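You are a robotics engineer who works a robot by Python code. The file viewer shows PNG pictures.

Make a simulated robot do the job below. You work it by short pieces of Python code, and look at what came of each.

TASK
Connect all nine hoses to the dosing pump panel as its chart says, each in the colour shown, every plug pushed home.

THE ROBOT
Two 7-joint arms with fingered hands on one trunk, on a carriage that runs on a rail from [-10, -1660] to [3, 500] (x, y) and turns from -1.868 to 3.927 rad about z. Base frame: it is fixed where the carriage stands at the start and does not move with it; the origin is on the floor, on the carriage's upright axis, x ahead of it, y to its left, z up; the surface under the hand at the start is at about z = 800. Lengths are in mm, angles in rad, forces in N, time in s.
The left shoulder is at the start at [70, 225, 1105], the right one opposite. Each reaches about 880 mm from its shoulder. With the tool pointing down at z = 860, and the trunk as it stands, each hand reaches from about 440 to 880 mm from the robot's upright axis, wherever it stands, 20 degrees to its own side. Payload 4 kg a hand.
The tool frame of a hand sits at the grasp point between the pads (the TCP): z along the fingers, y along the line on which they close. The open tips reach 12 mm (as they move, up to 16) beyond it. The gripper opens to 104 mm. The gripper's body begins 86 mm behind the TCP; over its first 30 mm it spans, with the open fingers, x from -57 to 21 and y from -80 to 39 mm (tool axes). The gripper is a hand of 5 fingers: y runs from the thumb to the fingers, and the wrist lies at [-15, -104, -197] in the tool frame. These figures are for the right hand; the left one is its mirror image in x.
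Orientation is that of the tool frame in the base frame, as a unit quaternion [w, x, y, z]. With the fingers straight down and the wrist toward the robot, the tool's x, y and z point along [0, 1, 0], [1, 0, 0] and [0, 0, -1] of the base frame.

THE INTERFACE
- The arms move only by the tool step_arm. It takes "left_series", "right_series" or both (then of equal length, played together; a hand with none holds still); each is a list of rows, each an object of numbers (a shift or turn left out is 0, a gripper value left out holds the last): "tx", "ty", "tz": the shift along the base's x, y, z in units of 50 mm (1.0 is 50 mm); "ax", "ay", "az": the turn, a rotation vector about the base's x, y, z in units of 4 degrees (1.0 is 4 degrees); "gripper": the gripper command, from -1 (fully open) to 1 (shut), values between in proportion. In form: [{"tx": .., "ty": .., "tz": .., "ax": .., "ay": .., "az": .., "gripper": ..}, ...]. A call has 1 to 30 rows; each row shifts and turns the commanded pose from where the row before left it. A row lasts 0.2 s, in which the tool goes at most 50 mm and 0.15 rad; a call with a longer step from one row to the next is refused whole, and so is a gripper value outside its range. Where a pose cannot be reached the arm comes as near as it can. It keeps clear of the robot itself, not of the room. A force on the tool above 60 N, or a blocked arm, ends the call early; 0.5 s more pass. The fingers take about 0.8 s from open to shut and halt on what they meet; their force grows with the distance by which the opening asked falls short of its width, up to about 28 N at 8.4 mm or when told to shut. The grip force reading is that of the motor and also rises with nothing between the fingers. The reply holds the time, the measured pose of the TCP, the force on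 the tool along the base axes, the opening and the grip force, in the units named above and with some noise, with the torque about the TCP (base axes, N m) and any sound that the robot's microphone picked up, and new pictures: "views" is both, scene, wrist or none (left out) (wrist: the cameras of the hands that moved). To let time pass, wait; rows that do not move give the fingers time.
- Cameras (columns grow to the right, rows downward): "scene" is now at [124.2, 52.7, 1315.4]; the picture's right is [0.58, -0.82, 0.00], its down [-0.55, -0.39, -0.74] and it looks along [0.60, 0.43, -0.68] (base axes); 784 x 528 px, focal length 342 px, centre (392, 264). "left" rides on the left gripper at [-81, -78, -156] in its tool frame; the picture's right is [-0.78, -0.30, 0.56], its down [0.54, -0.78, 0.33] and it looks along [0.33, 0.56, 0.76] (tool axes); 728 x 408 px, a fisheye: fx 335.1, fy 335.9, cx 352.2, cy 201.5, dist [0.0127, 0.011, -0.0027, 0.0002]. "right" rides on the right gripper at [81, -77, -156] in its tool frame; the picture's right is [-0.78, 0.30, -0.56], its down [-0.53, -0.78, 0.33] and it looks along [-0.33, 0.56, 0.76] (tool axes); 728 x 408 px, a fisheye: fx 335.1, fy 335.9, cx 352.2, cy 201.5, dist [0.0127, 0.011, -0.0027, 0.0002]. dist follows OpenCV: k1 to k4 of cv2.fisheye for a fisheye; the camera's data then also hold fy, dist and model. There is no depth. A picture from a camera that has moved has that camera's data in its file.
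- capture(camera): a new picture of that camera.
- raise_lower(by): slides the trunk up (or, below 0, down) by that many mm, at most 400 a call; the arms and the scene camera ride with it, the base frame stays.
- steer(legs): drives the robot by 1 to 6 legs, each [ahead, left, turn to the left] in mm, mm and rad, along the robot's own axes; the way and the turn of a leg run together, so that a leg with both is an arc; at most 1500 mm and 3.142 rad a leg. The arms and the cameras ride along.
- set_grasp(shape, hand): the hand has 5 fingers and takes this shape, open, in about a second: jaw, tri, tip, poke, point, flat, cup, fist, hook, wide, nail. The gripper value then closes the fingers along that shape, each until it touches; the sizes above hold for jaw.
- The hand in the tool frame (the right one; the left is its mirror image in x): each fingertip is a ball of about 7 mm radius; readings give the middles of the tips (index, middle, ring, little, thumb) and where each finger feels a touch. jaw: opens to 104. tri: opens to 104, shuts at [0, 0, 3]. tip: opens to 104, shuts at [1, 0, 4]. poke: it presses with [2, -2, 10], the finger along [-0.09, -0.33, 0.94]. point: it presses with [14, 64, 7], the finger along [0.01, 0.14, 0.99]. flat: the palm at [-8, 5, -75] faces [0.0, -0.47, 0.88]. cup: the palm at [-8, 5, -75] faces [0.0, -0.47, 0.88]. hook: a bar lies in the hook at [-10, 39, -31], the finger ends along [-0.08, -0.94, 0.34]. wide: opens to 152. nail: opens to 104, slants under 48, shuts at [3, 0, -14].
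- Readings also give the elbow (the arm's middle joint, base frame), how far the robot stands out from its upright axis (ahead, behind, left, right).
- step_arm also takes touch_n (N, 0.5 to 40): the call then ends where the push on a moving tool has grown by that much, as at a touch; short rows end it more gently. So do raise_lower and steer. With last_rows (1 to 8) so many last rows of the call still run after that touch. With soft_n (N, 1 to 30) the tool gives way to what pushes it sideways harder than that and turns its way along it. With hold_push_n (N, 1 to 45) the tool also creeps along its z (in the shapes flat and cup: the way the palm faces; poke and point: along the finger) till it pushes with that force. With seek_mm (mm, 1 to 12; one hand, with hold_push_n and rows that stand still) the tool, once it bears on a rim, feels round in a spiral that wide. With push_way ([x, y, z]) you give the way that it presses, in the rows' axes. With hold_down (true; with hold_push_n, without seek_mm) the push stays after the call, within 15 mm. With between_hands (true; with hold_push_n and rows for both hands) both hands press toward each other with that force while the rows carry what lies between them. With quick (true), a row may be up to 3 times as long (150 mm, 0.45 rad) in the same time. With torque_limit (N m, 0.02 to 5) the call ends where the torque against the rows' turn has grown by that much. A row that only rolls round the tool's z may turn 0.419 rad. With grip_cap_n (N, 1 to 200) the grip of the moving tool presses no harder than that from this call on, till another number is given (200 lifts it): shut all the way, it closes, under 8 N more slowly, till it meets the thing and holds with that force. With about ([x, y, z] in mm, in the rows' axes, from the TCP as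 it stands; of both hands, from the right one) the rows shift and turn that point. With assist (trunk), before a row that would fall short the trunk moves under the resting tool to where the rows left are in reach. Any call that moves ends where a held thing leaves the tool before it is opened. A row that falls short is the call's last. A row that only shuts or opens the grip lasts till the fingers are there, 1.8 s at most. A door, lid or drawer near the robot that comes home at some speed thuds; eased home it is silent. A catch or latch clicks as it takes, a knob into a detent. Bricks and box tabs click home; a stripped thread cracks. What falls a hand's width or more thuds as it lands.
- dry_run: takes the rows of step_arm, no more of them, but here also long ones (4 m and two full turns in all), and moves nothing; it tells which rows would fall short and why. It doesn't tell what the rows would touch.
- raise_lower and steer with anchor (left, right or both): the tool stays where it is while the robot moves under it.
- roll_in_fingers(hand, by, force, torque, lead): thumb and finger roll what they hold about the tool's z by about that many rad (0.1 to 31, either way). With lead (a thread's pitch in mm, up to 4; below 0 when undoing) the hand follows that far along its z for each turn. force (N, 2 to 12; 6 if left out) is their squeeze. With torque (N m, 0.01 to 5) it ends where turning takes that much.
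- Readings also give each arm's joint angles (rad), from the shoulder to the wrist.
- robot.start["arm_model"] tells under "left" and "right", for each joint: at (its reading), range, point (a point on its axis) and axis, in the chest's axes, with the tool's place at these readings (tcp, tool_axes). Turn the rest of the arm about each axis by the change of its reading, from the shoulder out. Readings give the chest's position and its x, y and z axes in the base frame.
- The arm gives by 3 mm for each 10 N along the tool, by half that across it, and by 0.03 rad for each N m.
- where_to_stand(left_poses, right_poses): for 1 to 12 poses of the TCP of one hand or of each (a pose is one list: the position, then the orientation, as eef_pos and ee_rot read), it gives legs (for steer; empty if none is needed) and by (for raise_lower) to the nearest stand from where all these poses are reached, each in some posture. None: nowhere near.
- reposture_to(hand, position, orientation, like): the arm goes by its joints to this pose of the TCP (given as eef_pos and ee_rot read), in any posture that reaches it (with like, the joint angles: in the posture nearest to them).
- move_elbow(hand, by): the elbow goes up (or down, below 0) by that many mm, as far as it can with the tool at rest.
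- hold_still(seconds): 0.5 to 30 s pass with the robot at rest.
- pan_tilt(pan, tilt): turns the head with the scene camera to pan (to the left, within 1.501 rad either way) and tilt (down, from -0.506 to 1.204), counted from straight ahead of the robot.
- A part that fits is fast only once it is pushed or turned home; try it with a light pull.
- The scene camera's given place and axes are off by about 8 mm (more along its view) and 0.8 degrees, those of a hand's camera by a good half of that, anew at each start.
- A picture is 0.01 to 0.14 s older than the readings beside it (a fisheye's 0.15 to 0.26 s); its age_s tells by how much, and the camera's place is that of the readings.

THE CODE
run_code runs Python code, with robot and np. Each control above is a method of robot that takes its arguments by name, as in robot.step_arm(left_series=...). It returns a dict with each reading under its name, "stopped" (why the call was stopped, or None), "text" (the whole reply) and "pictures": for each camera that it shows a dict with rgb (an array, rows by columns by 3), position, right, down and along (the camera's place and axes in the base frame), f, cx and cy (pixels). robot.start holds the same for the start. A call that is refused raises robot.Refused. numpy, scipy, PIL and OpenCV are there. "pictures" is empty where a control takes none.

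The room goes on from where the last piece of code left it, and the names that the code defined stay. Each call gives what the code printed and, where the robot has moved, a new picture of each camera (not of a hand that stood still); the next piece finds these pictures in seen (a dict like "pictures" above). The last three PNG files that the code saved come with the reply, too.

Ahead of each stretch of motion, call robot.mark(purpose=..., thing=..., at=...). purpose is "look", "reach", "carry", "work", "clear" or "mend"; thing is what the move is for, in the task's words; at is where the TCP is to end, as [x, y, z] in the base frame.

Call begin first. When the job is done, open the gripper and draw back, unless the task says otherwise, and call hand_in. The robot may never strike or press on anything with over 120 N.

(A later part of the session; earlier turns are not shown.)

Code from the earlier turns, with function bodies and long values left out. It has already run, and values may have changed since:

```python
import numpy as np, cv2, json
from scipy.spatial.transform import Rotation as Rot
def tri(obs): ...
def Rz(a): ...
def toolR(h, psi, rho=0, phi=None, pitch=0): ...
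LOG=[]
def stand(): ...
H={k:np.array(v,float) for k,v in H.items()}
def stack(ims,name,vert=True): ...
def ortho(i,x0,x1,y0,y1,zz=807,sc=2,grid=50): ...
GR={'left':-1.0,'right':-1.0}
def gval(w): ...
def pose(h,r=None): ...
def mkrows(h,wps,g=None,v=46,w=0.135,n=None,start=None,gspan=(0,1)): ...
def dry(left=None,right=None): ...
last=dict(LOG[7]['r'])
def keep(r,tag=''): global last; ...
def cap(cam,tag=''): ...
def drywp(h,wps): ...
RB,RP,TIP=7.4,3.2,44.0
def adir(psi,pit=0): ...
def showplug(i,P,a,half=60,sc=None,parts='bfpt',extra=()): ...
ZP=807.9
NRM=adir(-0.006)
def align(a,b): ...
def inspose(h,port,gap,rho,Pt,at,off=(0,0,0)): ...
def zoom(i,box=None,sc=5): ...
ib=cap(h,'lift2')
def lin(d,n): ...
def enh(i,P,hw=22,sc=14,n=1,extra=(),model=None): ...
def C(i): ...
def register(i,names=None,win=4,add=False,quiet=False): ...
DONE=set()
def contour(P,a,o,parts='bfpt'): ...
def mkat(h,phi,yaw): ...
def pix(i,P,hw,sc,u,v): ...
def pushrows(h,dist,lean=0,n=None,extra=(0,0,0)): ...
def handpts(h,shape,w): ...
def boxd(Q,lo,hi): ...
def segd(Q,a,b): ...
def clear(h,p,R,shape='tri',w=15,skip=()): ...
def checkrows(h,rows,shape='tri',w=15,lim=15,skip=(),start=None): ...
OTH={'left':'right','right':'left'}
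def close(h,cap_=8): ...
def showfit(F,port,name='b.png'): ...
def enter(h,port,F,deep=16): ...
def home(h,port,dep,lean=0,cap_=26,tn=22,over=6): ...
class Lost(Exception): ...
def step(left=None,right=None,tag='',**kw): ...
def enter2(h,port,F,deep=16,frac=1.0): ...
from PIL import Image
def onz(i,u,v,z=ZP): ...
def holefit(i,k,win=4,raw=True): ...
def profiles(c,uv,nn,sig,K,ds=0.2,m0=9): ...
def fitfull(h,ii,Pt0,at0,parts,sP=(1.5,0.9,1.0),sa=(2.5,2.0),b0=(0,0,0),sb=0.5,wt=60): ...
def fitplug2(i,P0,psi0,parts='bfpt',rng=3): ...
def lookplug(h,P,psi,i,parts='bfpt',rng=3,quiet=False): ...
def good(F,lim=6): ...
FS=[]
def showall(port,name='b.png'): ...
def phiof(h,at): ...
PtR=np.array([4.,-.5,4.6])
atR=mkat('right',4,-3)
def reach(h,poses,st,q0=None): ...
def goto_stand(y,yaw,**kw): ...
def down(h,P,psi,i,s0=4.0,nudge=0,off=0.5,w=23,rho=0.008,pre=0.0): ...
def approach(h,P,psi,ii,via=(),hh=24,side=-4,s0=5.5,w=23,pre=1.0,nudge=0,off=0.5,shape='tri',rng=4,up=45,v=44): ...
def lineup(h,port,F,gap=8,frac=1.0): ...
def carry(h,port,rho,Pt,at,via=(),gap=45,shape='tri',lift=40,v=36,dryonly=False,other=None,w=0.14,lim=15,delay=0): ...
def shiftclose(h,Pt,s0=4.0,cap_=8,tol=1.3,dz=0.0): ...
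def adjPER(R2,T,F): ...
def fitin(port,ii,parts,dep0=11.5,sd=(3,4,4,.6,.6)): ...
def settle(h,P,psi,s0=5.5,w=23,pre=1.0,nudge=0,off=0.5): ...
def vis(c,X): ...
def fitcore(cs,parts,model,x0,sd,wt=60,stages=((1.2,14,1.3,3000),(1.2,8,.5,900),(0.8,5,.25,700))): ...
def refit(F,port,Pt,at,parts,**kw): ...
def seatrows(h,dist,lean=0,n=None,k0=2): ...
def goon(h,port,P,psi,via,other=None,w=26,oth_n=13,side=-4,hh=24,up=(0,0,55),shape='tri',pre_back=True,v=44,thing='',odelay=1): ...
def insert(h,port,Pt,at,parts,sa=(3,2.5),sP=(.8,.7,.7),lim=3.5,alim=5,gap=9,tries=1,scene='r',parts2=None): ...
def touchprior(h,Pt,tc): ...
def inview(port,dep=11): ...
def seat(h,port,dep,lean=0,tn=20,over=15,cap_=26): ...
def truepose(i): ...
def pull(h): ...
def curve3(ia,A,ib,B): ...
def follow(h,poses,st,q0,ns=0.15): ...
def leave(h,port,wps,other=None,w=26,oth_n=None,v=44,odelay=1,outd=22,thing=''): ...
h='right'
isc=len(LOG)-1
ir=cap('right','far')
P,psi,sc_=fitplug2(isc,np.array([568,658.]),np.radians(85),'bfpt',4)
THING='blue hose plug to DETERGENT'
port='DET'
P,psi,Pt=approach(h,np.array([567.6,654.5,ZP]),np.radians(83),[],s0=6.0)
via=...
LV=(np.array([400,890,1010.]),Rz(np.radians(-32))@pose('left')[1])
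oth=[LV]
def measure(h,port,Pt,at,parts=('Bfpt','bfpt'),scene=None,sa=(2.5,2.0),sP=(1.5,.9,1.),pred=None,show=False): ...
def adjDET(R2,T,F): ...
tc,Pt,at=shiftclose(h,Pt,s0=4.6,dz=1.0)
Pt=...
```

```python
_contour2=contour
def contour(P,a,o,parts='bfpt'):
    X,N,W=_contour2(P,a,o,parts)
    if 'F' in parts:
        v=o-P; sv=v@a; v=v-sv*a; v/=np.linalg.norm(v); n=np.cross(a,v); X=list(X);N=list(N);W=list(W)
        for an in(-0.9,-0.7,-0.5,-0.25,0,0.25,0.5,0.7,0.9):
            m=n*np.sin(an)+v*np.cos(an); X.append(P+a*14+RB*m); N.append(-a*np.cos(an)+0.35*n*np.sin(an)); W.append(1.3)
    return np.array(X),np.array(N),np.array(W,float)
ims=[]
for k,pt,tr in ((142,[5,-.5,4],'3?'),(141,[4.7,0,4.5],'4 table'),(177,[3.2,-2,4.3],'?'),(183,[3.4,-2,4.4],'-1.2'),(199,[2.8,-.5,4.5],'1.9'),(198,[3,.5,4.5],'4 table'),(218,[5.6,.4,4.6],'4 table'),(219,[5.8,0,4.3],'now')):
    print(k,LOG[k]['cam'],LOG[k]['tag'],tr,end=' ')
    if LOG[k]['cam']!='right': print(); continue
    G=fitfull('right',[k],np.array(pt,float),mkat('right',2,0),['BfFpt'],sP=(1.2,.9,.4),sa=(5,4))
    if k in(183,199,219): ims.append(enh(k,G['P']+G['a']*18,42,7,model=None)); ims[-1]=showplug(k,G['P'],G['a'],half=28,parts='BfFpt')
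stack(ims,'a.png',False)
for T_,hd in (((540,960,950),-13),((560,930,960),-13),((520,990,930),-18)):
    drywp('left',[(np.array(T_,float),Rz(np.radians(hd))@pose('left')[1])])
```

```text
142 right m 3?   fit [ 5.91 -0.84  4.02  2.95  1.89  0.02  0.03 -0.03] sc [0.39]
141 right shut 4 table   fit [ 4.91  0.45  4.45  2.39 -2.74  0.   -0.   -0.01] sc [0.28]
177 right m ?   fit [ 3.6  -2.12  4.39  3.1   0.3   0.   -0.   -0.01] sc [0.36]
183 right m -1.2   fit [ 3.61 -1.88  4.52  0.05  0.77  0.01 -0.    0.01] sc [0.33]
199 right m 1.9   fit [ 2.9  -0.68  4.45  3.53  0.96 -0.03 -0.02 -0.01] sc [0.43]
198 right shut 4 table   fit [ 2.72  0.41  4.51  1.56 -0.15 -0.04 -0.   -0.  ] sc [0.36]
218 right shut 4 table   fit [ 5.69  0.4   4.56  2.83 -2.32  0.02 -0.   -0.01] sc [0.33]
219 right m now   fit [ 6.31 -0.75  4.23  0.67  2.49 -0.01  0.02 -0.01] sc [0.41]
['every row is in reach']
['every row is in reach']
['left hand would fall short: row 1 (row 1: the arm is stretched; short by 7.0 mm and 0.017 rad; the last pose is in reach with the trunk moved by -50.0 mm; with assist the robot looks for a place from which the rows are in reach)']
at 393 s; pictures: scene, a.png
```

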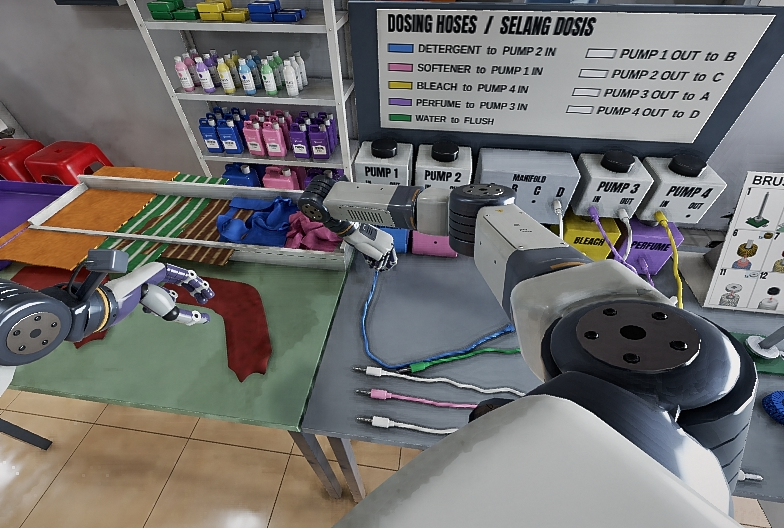

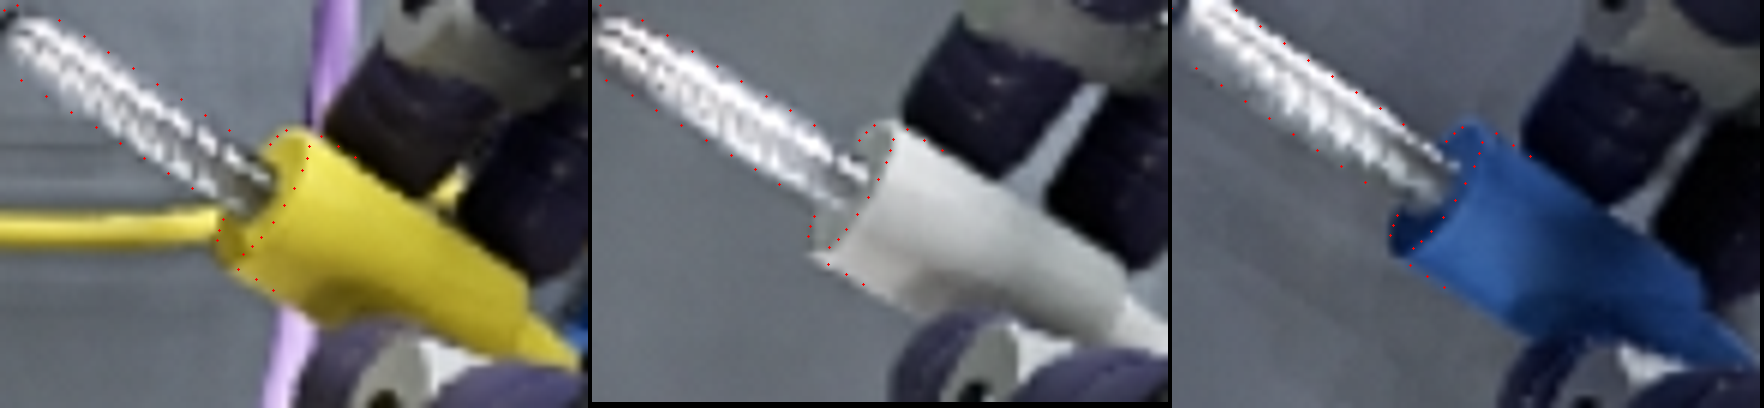

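```python
FS.clear(); F=measure(h,port,np.array([6.2,-.5,4.3]),mkat(h,1,2.5),('BfFpt',),sa=(3,2.5),sP=(.8,.8,.5)); FS.append(F)
D=align(F['a'],NRM); R2=D@F['R']; T=H[port]-NRM*10-R2@(F['Pt']+F['at']*TIP); R2=adjDET(R2,T,F); T=H[port]-NRM*10-R2@(F['Pt']+F['at']*TIP)
lr=mkrows('left',[(np.array([535,950,955.]),Rz(np.radians(-13))@pose('left')[1])]); rows=mkrows(h,[(T-NRM*26,R2,10),(T,R2)],v=20,w=0.08,start=(F['p'],F['R']),n=len(lr))
dep=None
try:
    assert len(rows)==len(lr)
    r=step(left=lr,right=rows)
    F=measure(h,port,F['Pt'],F['at'],('BfFpt','pt'),pred=T,sa=(1.5,1.5),sP=(.5,.5,.5)); FS.append(F)
    if F['sc'][0]>0.25 and F['sc'][1]>0.2 and np.abs(F['d'][1:]).max()<4: dep=enter2(h,port,F)
finally: showall(port)
```

```text
reg 222 right ['DET', 'SOF'] shift [ 2.04 -0.07 -0.95] rot [-0.22 -0.71 -0.01] rms 0.09
  fit [ 6.17 -0.23  4.27  0.14  3.74 -0.   -0.02 -0.01] sc [0.06]
  fit [ 4.03 -0.43  4.04 -0.16  0.98 -0.02  0.   -0.  ] sc [0.11]
  t 388.2 tip-hole [-49.77  -2.95   1.49] axis err deg [-4.43  3.04]
  cam y 747.3231481818233
left t 396.8 p [399.5, 890.0, 1009.6] F [1.1, -0.8, -0.1] T [0.0, -0.01, 0.0] w 30.9 gf 0.2 q [ 1.11  0.47 -1.14  1.73  1.09 -1.    0.93] elb [-53.9, 998.6, 1095.2] stop: stopped in row 1 (right hand): the held thing left the tool; the commanded pose is now the measured one
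    ["left joints allow a turn about the tool's z of: [2.443, -2.793]", "right joints allow a turn about the tool's z of: [0.175, -2.618]", 'stopped in row 1 (right hand): the held thing left the tool; the commanded pose is now the measured one']
right t 396.8 p [672.7, 660.1, 853.6] F [0.1, 0.2, 0.3] T [0.0, 0.01, 0.02] w 0.0 gf 8.0 q [ 1.12  0.71 -1.31  1.11  1.06 -1.97  2.85] elb [534.0, 467.3, 1116.5] stop: stopped in row 1 (right hand): the held thing left the tool; the commanded pose is now the measured one
    ["left joints allow a turn about the tool's z of: [2.443, -2.793]", "right joints allow a turn about the tool's z of: [0.175, -2.618]", 'stopped in row 1 (right hand): the held thing left the tool; the commanded pose is now the measured one']
Traceback (most recent call last):
  File "code141", line 7, in <module>
    r=step(left=lr,right=rows)
  File "code76", line 6, in step
    if r['stopped'] and 'left the tool' in r['stopped']: raise Lost(r['stopped'])
                                                         ^^^^^^^^^^^^^^^^^^^^^^^^
Lost: stopped in row 1 (right hand): the held thing left the tool; the commanded pose is now the measured one
at 397 s; pictures: scene, right, b.png
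```

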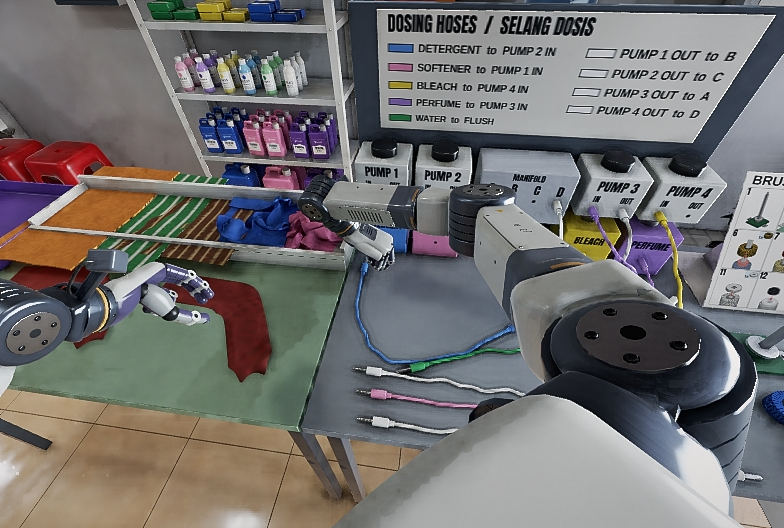

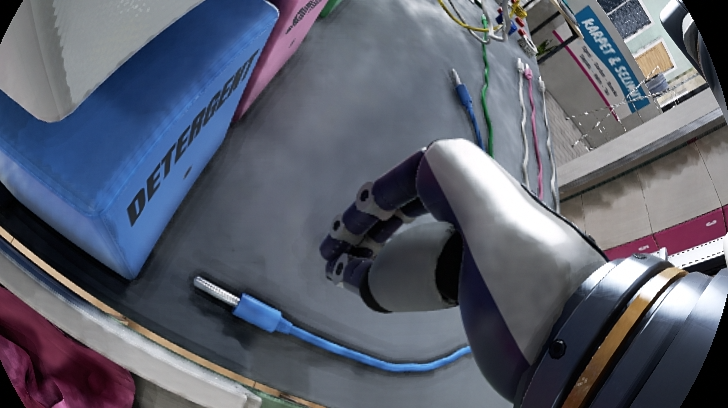

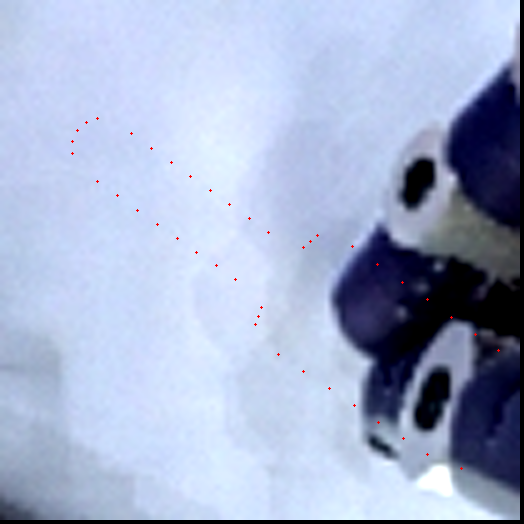

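```python
ir=cap('right','drop'); il=cap('left','drop'); isc=cap('scene','drop'); register(ir,win=7); register(il,win=4); register(isc,win=3)
Pa=onz(ir,258,313); Pb=onz(ir,196,281); psi=np.arctan2(*(Pb-Pa)[[1,0]]); P,psi,sc_=fitplug2(ir,Pa,psi,'bfpt',3); print(P,np.degrees(psi),sc_)
stack([ortho(ir,560,790,600,800,sc=3,grid=25),ortho(il,380,790,380,800,sc=1.7)],'a.png',False)
stack([zoom(isc,(320,190,400,290),8),zoom(il,(440,30,570,190),5)],'b.png',False)
```

```text
reg 223 right ['DET', 'SOF'] shift [0.81 0.21 0.77] rot [0.09 0.   0.41] rms 0.07
  reg 224 left ['SOF', 'WAT'] shift [-0.09 -0.04  0.51] rot [ 0.15  0.76 -0.49] rms 0.22
  reg 225 scene ['C', '4O', 'SOF'] shift [-0.04  0.1   0.06] rot [ 0.14 -0.12  0.27] rms 0.04
[698.21 700.48 807.9 ] -0.4251891260241275 0.5111300236373169
at 397 s; pictures: a.png, b.png
```

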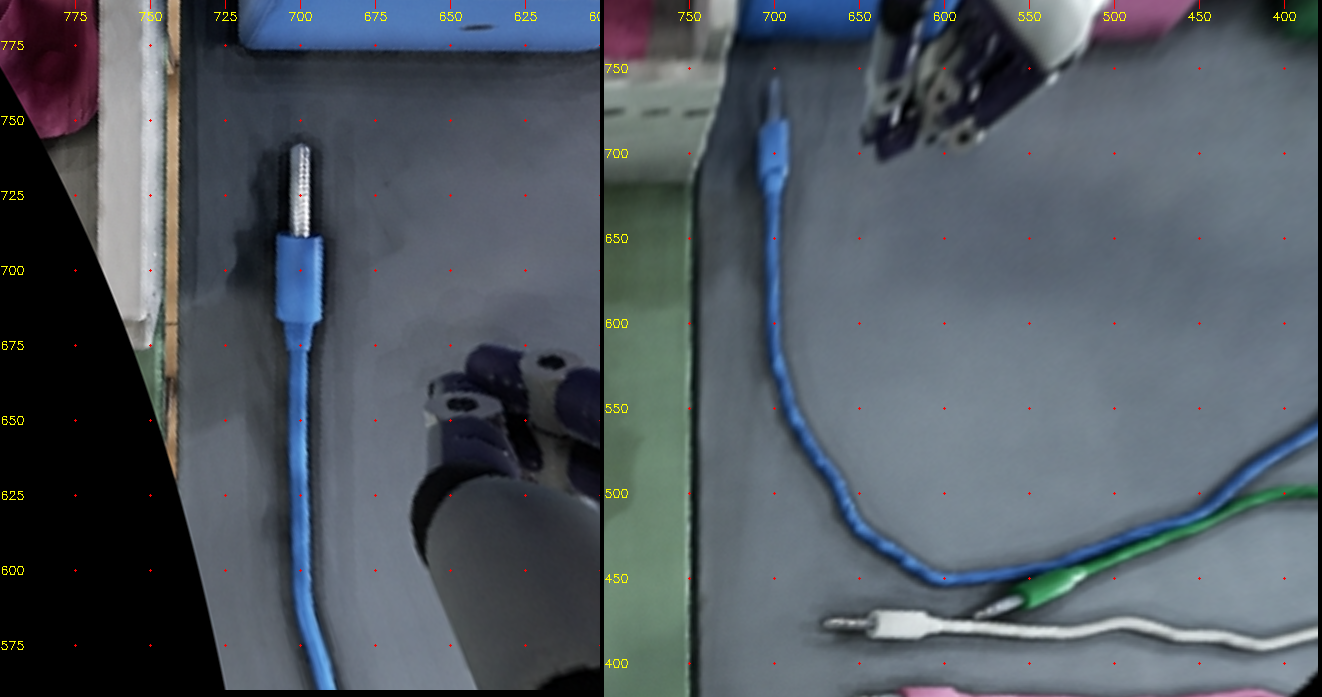

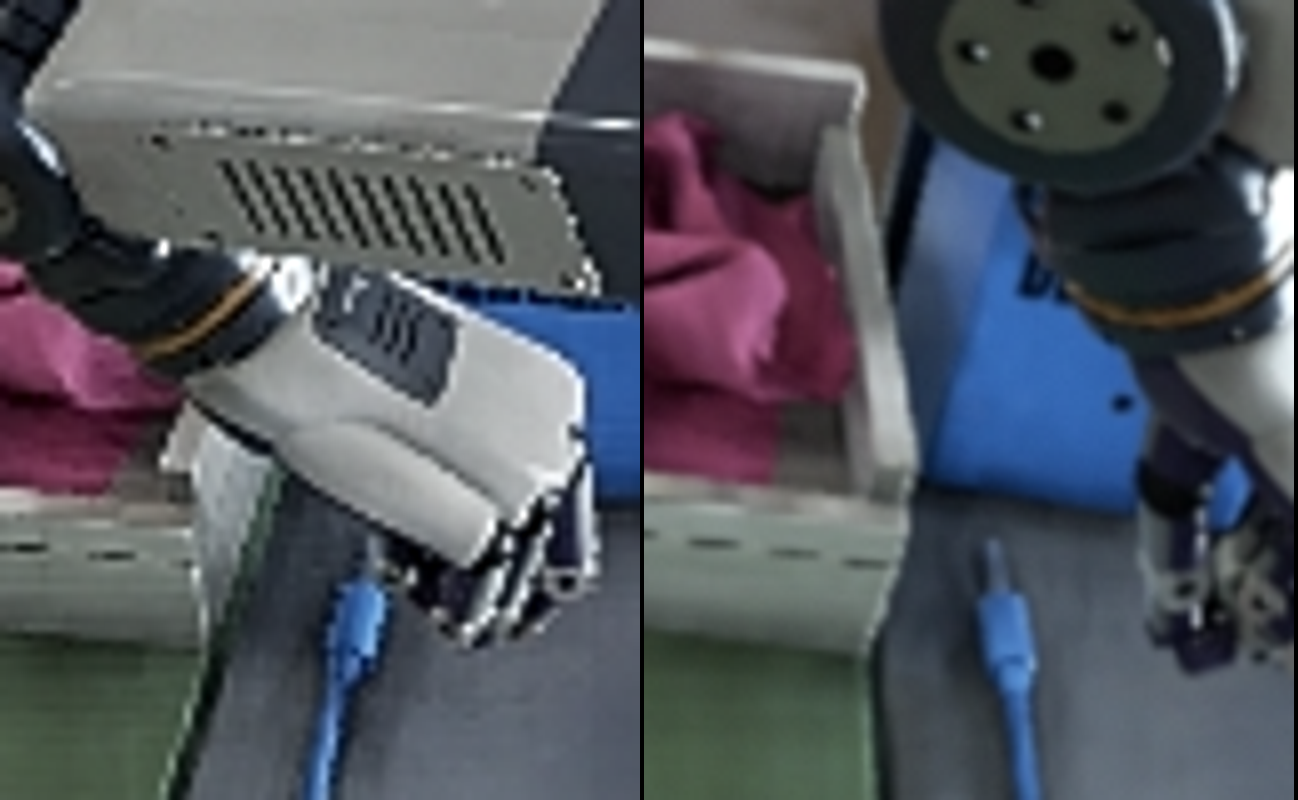

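```python
print(tri([(C(isc),344.4,253.1),(C(il),491.2,131)])); print(tri([(C(isc),341.3,247.5),(C(il),489,124)])); print(tri([(C(isc),344.8,270.6),(C(il),486,160.5)]))
def clear(h,p,R,shape='tri',w=15,skip=()):
    L=handpts(h,shape,w); Q=p+L[:,:3]@R.T; Qp=Q.copy(); Qp[:,0]-=0.0066*(Q[:,1]-345); o={}
    o['panel']=np.minimum(boxd(Qp,(770.8,-30,800),(870,721,1062)),boxd(Qp,(866,-60,800),(900,750,1340)))
    o['knob']=np.min([segd(Q,(820,y,1050),(820,y,1060))-28 for y in(30,165,525,660)],axis=0)
    o['post']=segd(Q,(563,-138,800),(563,-138,1012))-10
    Qs=Q.copy(); Qs[:,1]=np.maximum(Q[:,1]+93,0); o['sign']=segd(Qs,(672,0,800),(825,0,1066))-2
    o['tray']=boxd(Q,(679,747,800),(950,1500,866))
    for k in DONE:
        if k not in skip: o[k]=np.minimum(segd(Q,H[k],H[k]-NRM*25)-7.5,segd(Q,H[k],H[k]-NRM*40)-5)
    return {k:(round(float((v-L[:,3]).min()),0),int((v-L[:,3]).argmin())) for k,v in o.items()}
for shp,ph in (('tri',4),('tip',30),('tip',34),('tip',37)):
    for dps in (0,6):
        Rg=toolR(h,psi+np.radians(dps),0.008,np.radians(ph)); T=P-adir(psi)*4+[0,-1.5,4.3]; print(shp,ph,dps,{k:v for k,v in clear(h,T,Rg,shp,21).items() if v[0]<30})
PHI=np.radians(33); PtT=np.array([3.3,-.7,5.6]); atT=mkat('right',33,0)
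drywp(h,[(np.array([640,670,880.]),toolR(h,0,0.1)),(P+[-4,0,4],toolR(h,psi)),inspose(h,'DET',12,.4,PtT,atT),inspose(h,'DET',-33,.4,PtT,mkat(h,36,0))])
print(follow(h,[(P+[-4,0,4],toolR(h,psi)),inspose(h,'DET',12,.4,PtT,atT),inspose(h,'DET',-33,.4,PtT,mkat(h,36,0))],stand(),last['right_joint angles']))
```

```text
(array([700.57, 747.05, 853.29]), [array([0., 0.]), array([-0. , -0.1])])
(array([702.43, 753.61, 867.08]), [array([0.1, 0.9]), array([-0. , -1.5])])
(array([680.91, 746.26, 810.41]), [array([-0. ,  0.1]), array([ 0. , -0.1])])
tri 4 0 {'tray': (-3.0, 12)}
tri 4 6 {'tray': (-3.0, 12)}
tip 30 0 {'tray': (-2.0, 10)}
tip 30 6 {'tray': (3.0, 10)}
tip 34 0 {'tray': (0.0, 10)}
tip 34 6 {'tray': (5.0, 10)}
tip 37 0 {'tray': (2.0, 10)}
tip 37 6 {'tray': (7.0, 10)}
['right hand would fall short: row 1, 2 (row 1: joint 6, 7 at its end (1 is at the shoulder); short by 30.0 mm and 0.367 rad; another posture of the arm reaches the last pose; with assist the robot looks for a place from which the rows are in reach)']
(array([0.24, 0.35]), [array([ 0.5 , -0.06,  0.38,  1.5 , -0.73, -1.65,  2.24]), array([ 0.58, -0.02,  0.44,  1.35, -0.76, -1.53,  2.27])], array([348., 561., 956.]))
at 397 s; pictures: scene
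```

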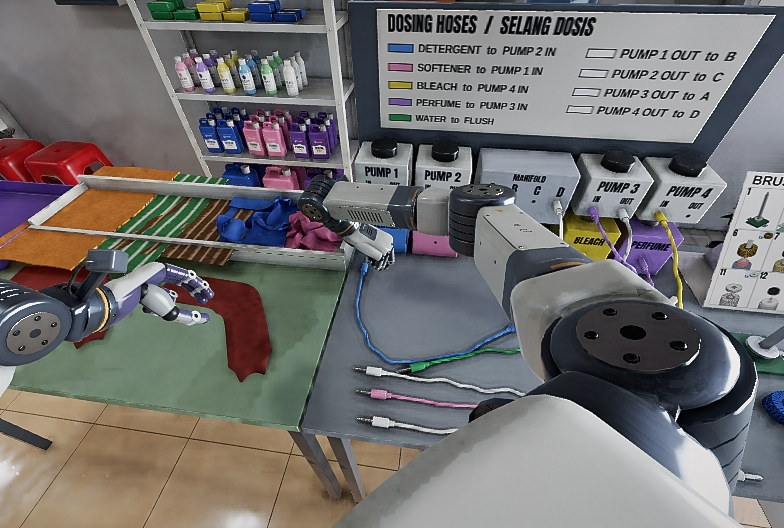

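```python
PHI=np.radians(4); Rg=toolR(h,np.radians(3),0.008); T0=np.array([P[0]-4.5,P[1]-20.0,818.5]); print({k:v for k,v in clear(h,T0,Rg,'tri',60).items() if v[0]<40})
p,R=truepose(ir); print(p,pose(h)[0])
rows=mkrows(h,[(T0+[-2,0,32],Rg,14),(T0,Rg)],v=16,g=gval(60),gspan=(0,0.5)); GR[h]=1.0
rows=[dict(gripper=gval(30))]+[dict(x,gripper=gval(60)) for x in rows]
print(len(rows),dry(right=rows)['text'][:300])
```

```text
{'panel': (32.0, 22), 'tray': (6.0, 12)}
[673.33 661.01 853.01] [672.7 660.1 853.6]
7 every row is in reach
right fingertips at the last pose, as now bent (base frame): [[703.0, 676.0, 814.0], [686.0, 677.0, 813.0], [664.0, 684.0, 882.0], [652.0, 683.0, 886.0], [695.0, 684.0, 815.0]]
at 397 s; pictures: scene
```

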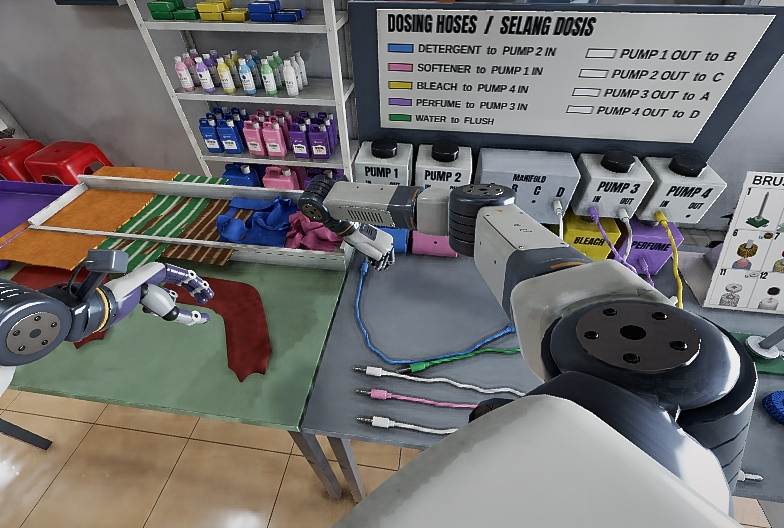

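```python
robot.mark(purpose="mend",thing="blue hose plug (slipped onto the table)",at=[float(T0[0]),float(T0[1]),812.])
g=gval(64); r=step(right=[dict(gripper=gval(32))]+[dict(x,gripper=g) for x in mkrows(h,[(T0+[-2,0,30],Rg,14),(T0+[0,0,19],Rg)],v=16,n=4)])
ip=cap(h,'pre'); P,psi=lookplug(h,P,psi,ip); st=truepose(ip); T0=np.array([P[0]-4.5,P[1]-21.0,817.5])
r=step(right=mkrows(h,[(T0,Rg)],v=5,start=((st[0]+pose(h)[0])/2,st[1])),touch_n=4)
if not r['stopped']:
    r=step(right=[dict(gripper=gval(w_)) for w_ in (52,40,29,21)]+[{}])
    i1=cap(h,'nudge'); P,psi=lookplug(h,np.array([P[0],T0[1]+3,ZP]),psi,i1,parts='bfpt'); stack([showplug(ip,np.array([698.2,700.5,ZP]),adir(0)),showplug(i1,P,adir(psi))],'a.png',False)
```

```text
right t 399.2 p [694.7, 679.4, 837.6] F [-0.1, 0.4, 0.2] T [-0.02, 0.03, 0.01] w 62.0 gf 0.1 q [ 1.15  0.6  -1.35  0.92  0.99 -1.9   2.71] elb [525.8, 500.3, 1108.7] stop: None
    ["right joints allow a turn about the tool's z of: [0.873, -2.618]"]
  plug [698.38 700.18 807.9 ] psi -0.4 sc 0.49 in tool [  3.62 -19.26  28.98] bias [-0.87  1.15 -1.1 ]
right t 400.7 p [692.9, 679.9, 816.9] F [0.2, 0.5, 0.1] T [0.01, -0.01, 0.05] w 62.0 gf 0.0 q [ 1.12  0.58 -1.35  0.87  0.97 -1.86  2.71] elb [521.0, 507.0, 1103.3] stop: None
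    ["right joints allow a turn about the tool's z of: [0.698, -2.618]"]
right t 403.7 p [693.1, 679.8, 817.2] F [-0.5, -0.2, 0.4] T [-0.01, -0.02, 0.01] w 21.8 gf 0.1 q [ 1.12  0.58 -1.35  0.87  0.97 -1.86  2.71] elb [523.6, 504.7, 1102.5] stop: None
    ['left_mean force: [0.11, 0.02, -0.02]', 'right_mean force: [-0.06, 0.13, -0.02]', "right joints allow a turn about the tool's z of: [0.698, -2.618]"]
  plug [697.74 684.39 807.9 ] psi -6.9 sc 0.44 in tool [ 3.54 -3.76  9.87] bias [0.62 0.55 0.27]
at 404 s; pictures: scene, right, a.png
```

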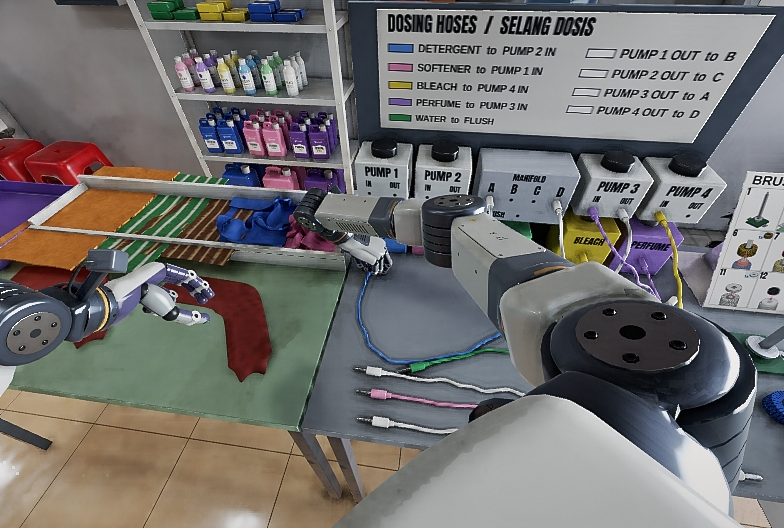

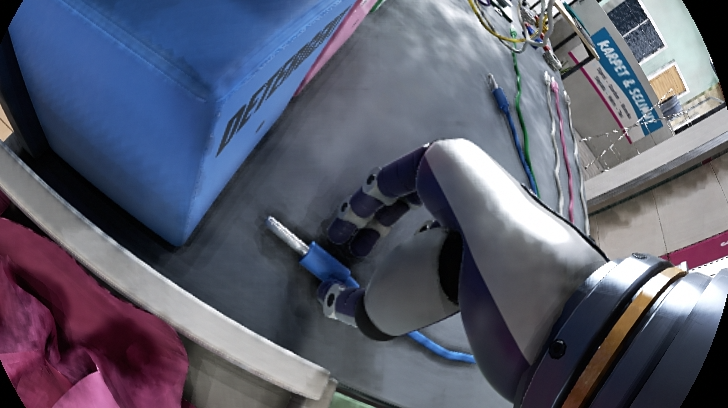

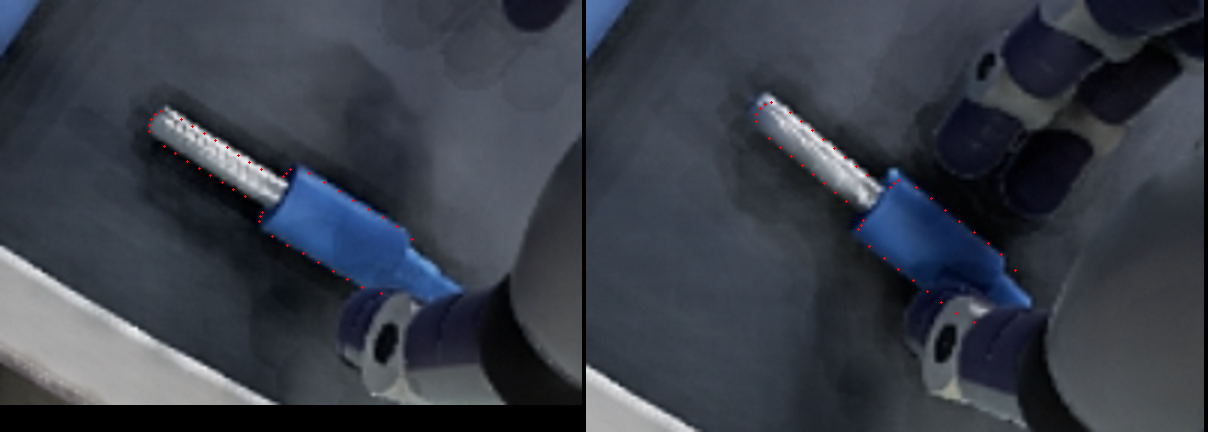

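```python
Rg=toolR(h,np.radians(-1.5),0.008); p,R=truepose(i1); p=(p+pose(h)[0])/2
r=step(right=mkrows(h,[(np.array([P[0]+1.2-3.6,P[1]-1.2,814.8]),Rg)],v=4,w=0.04,start=(p,R),g=gval(22)))
r=step(right=[dict(tz=-0.03)]*7,touch_n=4); i0=cap(h,'open'); P,psi=lookplug(h,P+[1.2,0,0],psi,i0,parts='BfFpt',rng=1.5); p,R=truepose(i0); Pt=R.T@(P-p)
def shiftclose(h,Pt,s0=4.0,cap_=8,tol=1.0,dz=0.0,parts='BfFpt'):
    p,R=pose(h); at0=mkat(h,np.degrees(PHI),0); a=R@at0; s_=Pt@at0; ds=s_-s0; d=a*ds*(abs(ds)>tol)+R[:,1]*np.clip(Pt[1]+0.5,-2,2)*(abs(Pt[1]+.5)>2.5); d[2]=0
    rows=lin(d+[0,0,-dz],2) if np.linalg.norm(d)>0.5 else (lin(np.array([0,0,-dz]),1) if dz else [])
    r=step(**{h:rows+[dict(gripper=1.0)]},grip_cap_n=cap_); i=cap(h,'shut'); register(i,win=6,quiet=True); p,R=truepose(i)
    P0=p+a*(s_-d@a)-R[:,1]*.5
    P,psi,sc_=fitplug2(i,P0,np.arctan2(a[1],a[0]),parts=parts,rng=1.5); Pt=R.T@(P-p); at=R.T@adir(psi); print('  held',Pt,at,'s %.1f sc %.2f'%(Pt@at0,sc_))
    return r.get(h+'_touch'),Pt,at
tc,Pt,at=shiftclose(h,Pt,s0=3.8,dz=1.0); print(tc)
dep=None; FS.clear(); LKW=dict(touch_n=4); ADJ=adjDET
try:
    assert tc and tc[0] and tc[1] and tc[4] and Pt[0]<5.3
    Pt=touchprior(h,Pt,tc); at=mkat(h,3,1.5); T,Ri=inspose(h,port,44,0.02,Pt,at); p,R=pose(h)
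    lr=mkrows('left',[(np.array([535,950,955.]),Rz(np.radians(-13))@pose('left')[1])]); rows=mkrows(h,[(p+[-4,-2,20],R,16),(T,Ri)],v=20,w=0.08,n=len(lr))
    robot.mark(purpose="carry",thing=THING,at=[754.,660.,854.]); r=step(left=lr,right=rows)
    dep,F=insert(h,port,Pt,at,('BfFpt','pt'),scene=None,sa=(2.5,2.5))
    if dep: inview(port)
finally: showall(port); LKW={}; ADJ=None
```

```text
right t 405.1 p [694.0, 681.5, 814.5] F [0.6, 0.0, -0.5] T [-0.04, -0.03, 0.01] w 21.8 gf 0.0 q [ 1.12  0.55 -1.33  0.79  0.99 -1.86  2.73] elb [519.1, 516.0, 1101.9] stop: None
    ["right joints allow a turn about the tool's z of: [0.524, -2.618]"]
right t 406.6 p [695.4, 681.6, 813.2] F [0.7, 0.3, 1.5] T [-0.01, 0.02, 0.03] w 21.4 gf 0.1 q [ 1.12  0.54 -1.33  0.78  0.98 -1.86  2.73] elb [517.8, 519.4, 1096.6] stop: stopped in row 5 (right hand): the force on the tool changed by as much as was asked; the commanded pose now lies on the row's line, as far along as the tool got
    ['right_touch: [-, [-12.8, 17.1, 12.3], -, -, -]', "right joints allow a turn about the tool's z of: [0.524, -2.618]", "stopped in row 5 (right hand): the force on the tool changed by as much as was asked; the commanded pose now lies on the row's line, as far along as the tool got"]
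  plug [700.27 685.24 807.9 ] psi -6.2 sc 0.48 in tool [ 4.48 -3.37  5.34] bias [-0.05  0.35 -0.31]
right t 408.2 p [695.9, 685.8, 811.2] F [-0.6, 0.6, 2.9] T [0.02, 0.01, 0.02] w 11.4 gf 7.9 q [ 1.12  0.53 -1.33  0.75  0.98 -1.85  2.72] elb [514.3, 524.7, 1098.1] stop: None
    ['right_touch: [[8.5, 6.9, 4.6], [-10.1, 7.7, 6.7], -, -, [0.3, -8.8, 4.2]]', "right joints allow a turn about the tool's z of: [0.524, -2.618]"]
  no holes in 229
  held [ 3.51 -2.58  4.81] [0.99 0.09 0.07] s 3.8 sc 0.42
[[8.5, 6.9, 4.6], [-10.1, 7.7, 6.7], None, None, [0.3, -8.8, 4.2]]
left t 409.9 p [534.4, 950.3, 954.6] F [-0.1, -0.1, 0.5] T [0.0, 0.0, 0.02] w 30.9 gf 0.1 q [ 1.24 -0.05 -1.08  0.61  1.57 -0.95 -0.07] elb [103.9, 921.4, 1127.1] stop: None
    ['right_touch: [[8.4, 6.3, 5.0], [-8.9, 6.2, 5.2], -, -, [-0.1, -7.6, 3.8]]', "left joints allow a turn about the tool's z of: [0.175, -1.047]", "right joints allow a turn about the tool's z of: [0.349, -2.618]"]
right t 409.9 p [681.1, 658.5, 853.3] F [-0.1, 0.6, -0.3] T [0.02, 0.01, 0.02] w 8.7 gf 8.7 q [ 1.11  0.71 -1.28  1.09  1.01 -1.97  2.79] elb [536.5, 465.6, 1112.2] stop: None
    ['right_touch: [[8.4, 6.3, 5.0], [-8.9, 6.2, 5.2], -, -, [-0.1, -7.6, 3.8]]', "left joints allow a turn about the tool's z of: [0.175, -1.047]", "right joints allow a turn about the tool's z of: [0.349, -2.618]"]
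  reg 230 right ['DET', 'SOF'] shift [1.18 0.11 1.49] rot [0.37 0.12 0.61] rms 0.11
  fit [ 3.82 -1.75  4.11  3.52  1.7   0.08 -0.03  0.07] sc [0.45 0.26]
  t 409.9 tip-hole [-43.16   0.19  -0.08] axis err deg [-0.49 -0.43]
  cam y 743.8037412404537
right t 412.2 p [715.4, 657.6, 853.3] F [-0.2, 0.7, 0.3] T [0.03, 0.02, -0.02] w 9.9 gf 7.7 q [ 1.15  0.66 -1.3   0.92  0.96 -1.92  2.67] elb [534.8, 483.8, 1119.6] stop: None
    ['right_touch: [[9.8, 6.5, 3.8], [-9.1, 6.2, 5.6], -, -, [0.2, -8.8, 3.3]]', "right joints allow a turn about the tool's z of: [0.698, -2.443]"]
  no holes in 232
  pred-cam [0.94 0.18 0.78] read-cam [ 0.24 -0.73  0.28]
  fit [ 3.39 -2.    3.7   2.29  1.64  0.9  -1.3   2.33] sc [0.4  0.27]
  t 412.2 tip-hole [-9.51 -0.82  2.91] axis err deg [0.44 1.25]
right t 414.6 p [726.4, 660.9, 851.3] F [-0.4, 0.9, -0.2] T [-0.02, 0.01, 0.01] w 10.1 gf 8.0 q [ 1.17  0.61 -1.3   0.8   0.95 -1.9   2.6 ] elb [530.5, 500.7, 1118.8] stop: stopped in row 7 (right hand): the force on the tool changed by as much as was asked; the commanded pose now lies on the row's line, as far along as the tool got
    ['right_touch: [[8.5, 5.5, 3.7], [-8.9, 4.9, 4.8], -, -, [-1.3, -8.6, 3.7]]', "right joints allow a turn about the tool's z of: [0.349, -2.443]", "stopped in row 7 (right hand): the force on the tool changed by as much as was asked; the commanded pose now lies on the row's line, as far along as the tool got"]
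  depth 1.4
right t 415.2 p [717.8, 659.8, 851.4] F [-0.2, 1.0, 0.2] T [-0.03, 0.01, -0.01] w 10.0 gf 8.2 q [ 1.15  0.63 -1.29  0.85  0.96 -1.91  2.63] elb [532.5, 494.8, 1115.9] stop: None
    ['right_touch: [[7.8, 5.1, 4.3], [-8.4, 6.1, 5.1], -, -, [0.1, -9.5, 3.9]]', "right joints allow a turn about the tool's z of: [0.524, -2.443]"]
  no holes in 234
  fit [ 4.13 -2.27  3.7   2.08 -0.39  0.02  1.45 -0.18] sc [0.35 0.27]
  t 415.2 tip-hole [-5.02  3.85 -1.43] axis err deg [1.88 0.38]
at 415 s; pictures: scene, right, left, b.png
```

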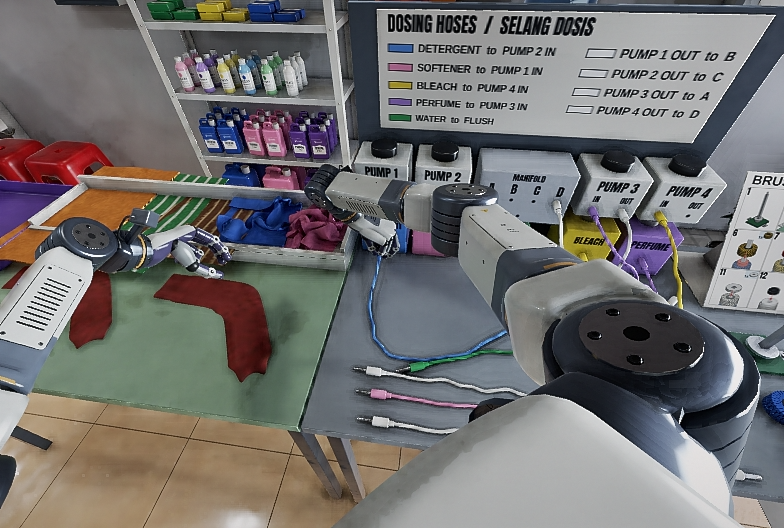

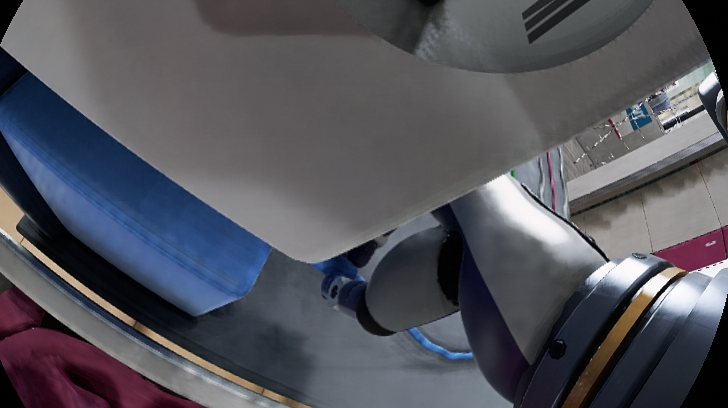

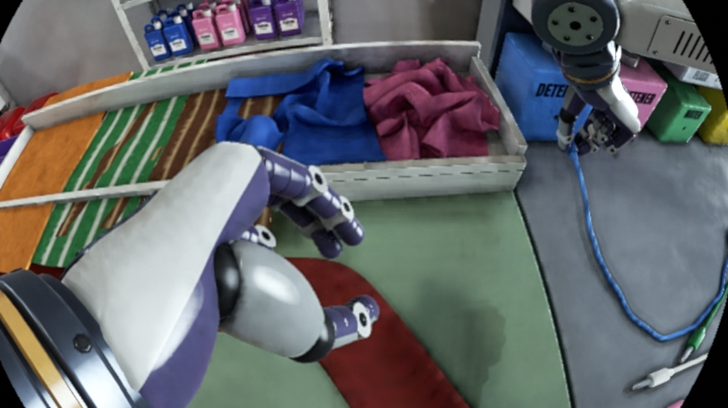

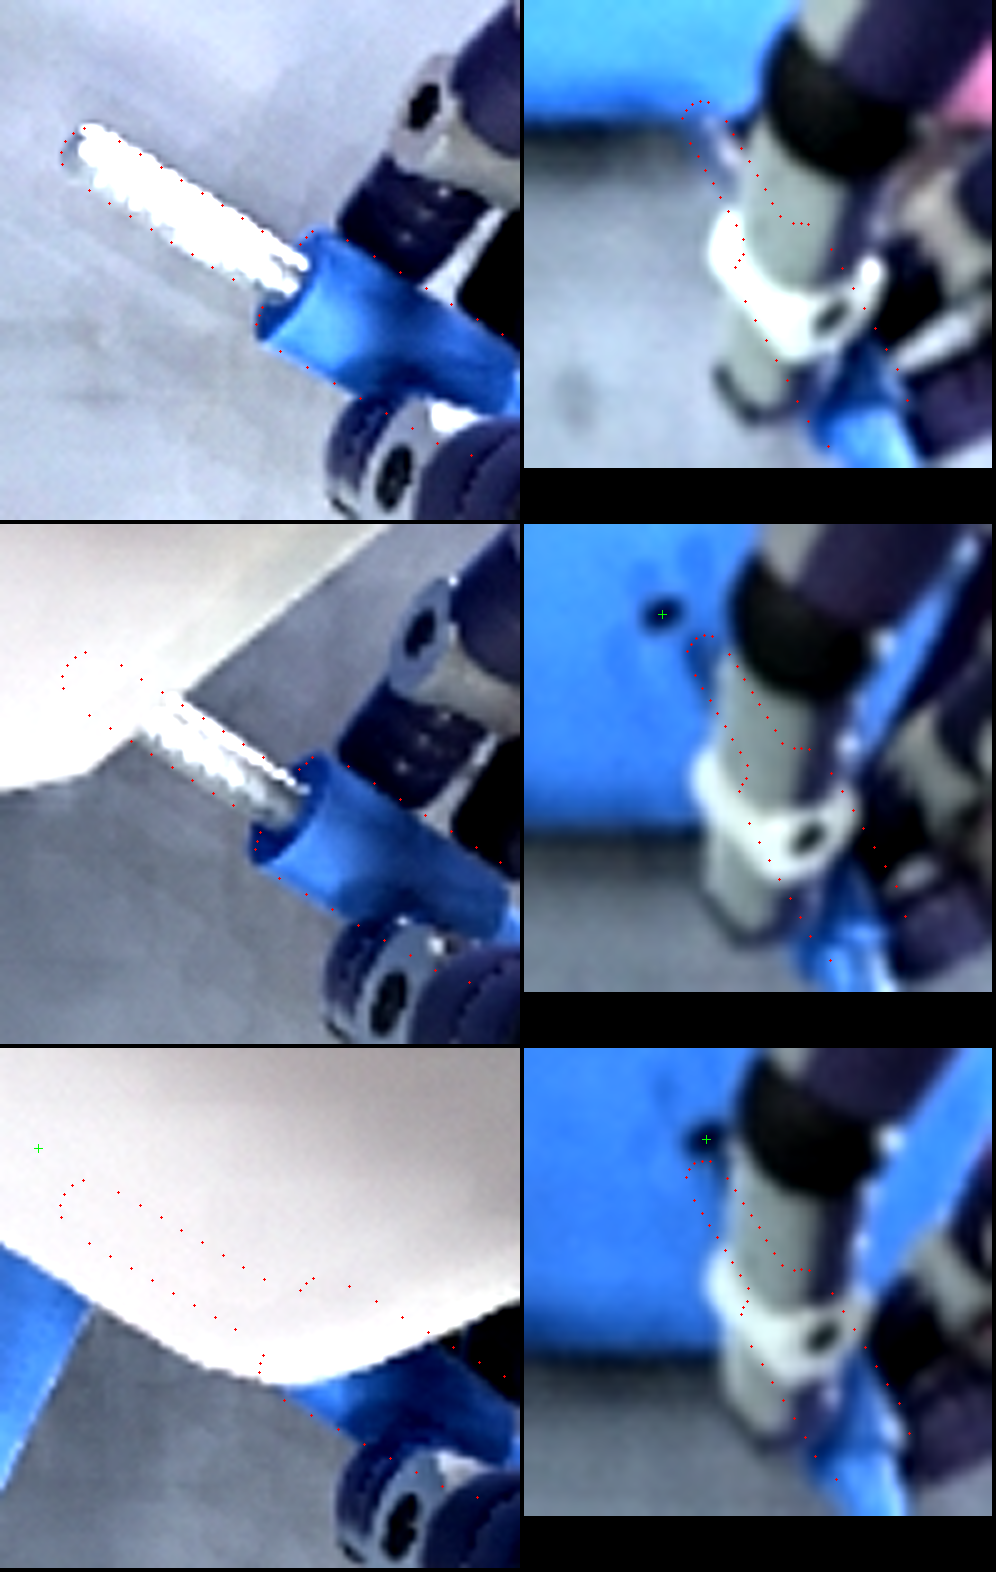

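```python
R2=FS[1]['R']; p,R=pose(h); p=(p+truepose(FS[2]['ii'][0])[0])/2; print(p)
robot.mark(purpose="work",thing="blue hose plug into DETERGENT",at=[755.,658.,853.6])
T=np.array([719.0,658.2,853.6]); rows=mkrows(h,[(T,R2)],v=6,w=0.07,start=(p,R))
r=step(right=rows+lin(NRM*22,7),touch_n=3.5); dep=pose(h)[0][0]-725.5; print('depth',dep)
if dep>6:
    sn=seat(h,port,dep,lean=6)
    if sn: pf=pull(h)
inview(port,30 if dep>6 else 0)
```

```text
[718.83 659.35 851.65]
right t 417.1 p [729.2, 657.4, 854.7] F [-0.2, 1.6, -0.9] T [-0.01, -0.03, 0.02] w 10.3 gf 8.0 q [ 1.16  0.63 -1.29  0.84  0.94 -1.9   2.61] elb [530.5, 493.6, 1117.6] stop: stopped in row 7 (right hand): the force on the tool changed by as much as was asked; the commanded pose now lies on the row's line, as far along as the tool got
    ['right_touch: [[7.7, 5.6, 4.6], [-5.9, 4.7, 7.7], -, -, [1.0, -8.2, 5.3]]', "right joints allow a turn about the tool's z of: [0.524, -2.443]", "stopped in row 7 (right hand): the force on the tool changed by as much as was asked; the commanded pose now lies on the row's line, as far along as the tool got"]
depth 3.7000000000000455
at 417 s; pictures: scene, right, a.png
```

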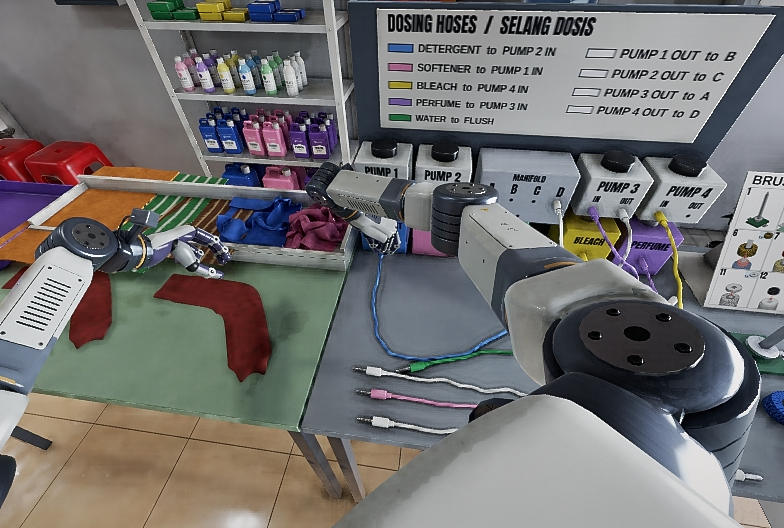

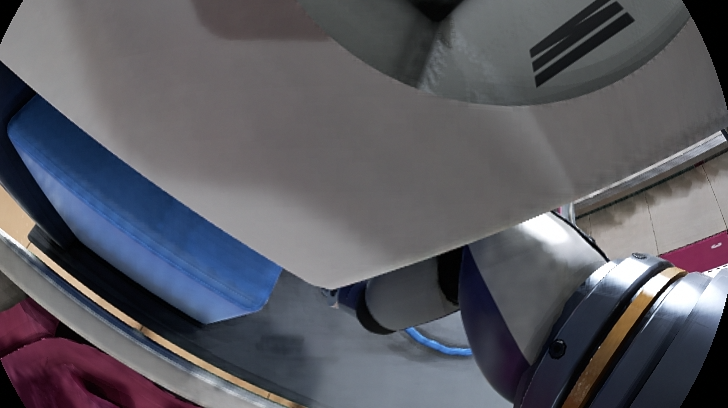

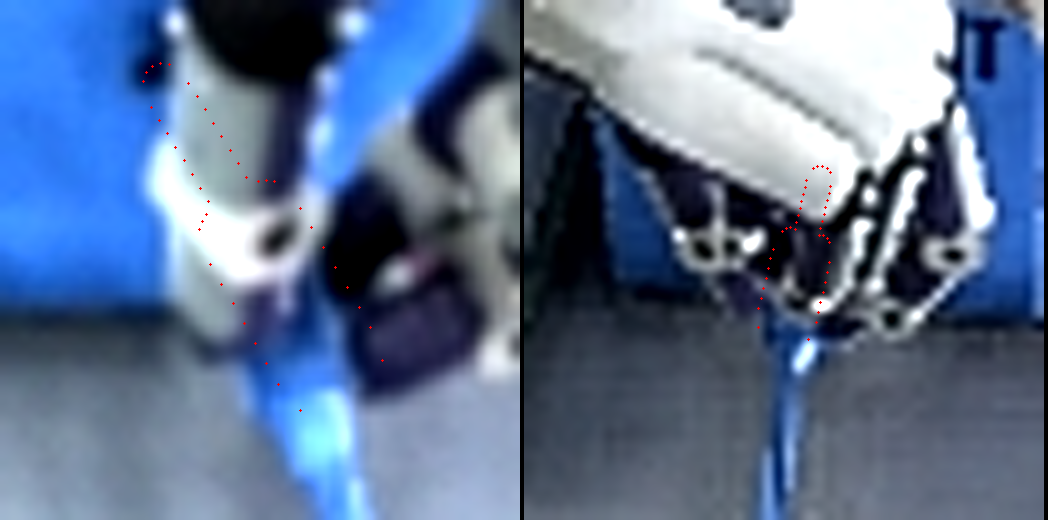

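```python
iin=len(LOG)-2; pin_=pose(h); robot.mark(purpose="mend",thing="blue hose plug (tipping in the fingers)",at=[690.,660.,813.])
p,R=pose(h); Rg=toolR(h,0,0.008); T0=np.array([688,659.,816.0])
r=step(right=mkrows(h,[(p+[-34,1,-3],R,12),(T0+[0,0,12],Rg,8),(T0,Rg)],v=22)); ib=cap(h,'set')
r=step(right=[dict(tz=-0.03)]*5,touch_n=3.5); r=step(right=[dict(gripper=gval(22))])
ir=cap(h,'open'); P,psi=lookplug(h,np.array([691,659,ZP]),0,ir,parts='BfFpt',rng=3); stack([zoom(ib),showplug(ir,P,adir(psi))],'a.png',False)
```

```text
right t 418.6 p [688.2, 659.1, 829.4] F [0.7, 0.0, 0.1] T [0.0, -0.01, 0.0] w 0.0 gf 1.5 q [ 1.07  0.66 -1.26  1.01  0.95 -1.93  2.77] elb [528.1, 478.4, 1101.1] stop: stopped in row 5 (right hand): the held thing left the tool; the commanded pose is now the measured one
    ["right joints allow a turn about the tool's z of: [0.349, -2.618]", 'stopped in row 5 (right hand): the held thing left the tool; the commanded pose is now the measured one']
Traceback (most recent call last):
  File "code148", line 3, in <module>
    r=step(right=mkrows(h,[(p+[-34,1,-3],R,12),(T0+[0,0,12],Rg,8),(T0,Rg)],v=22)); ib=cap(h,'set')
  File "code76", line 6, in step
    if r['stopped'] and 'left the tool' in r['stopped']: raise Lost(r['stopped'])
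                                                         ^^^^^^^^^^^^^^^^^^^^^^^^
Lost: stopped in row 5 (right hand): the held thing left the tool; the commanded pose is now the measured one
at 419 s; pictures: scene, right
```

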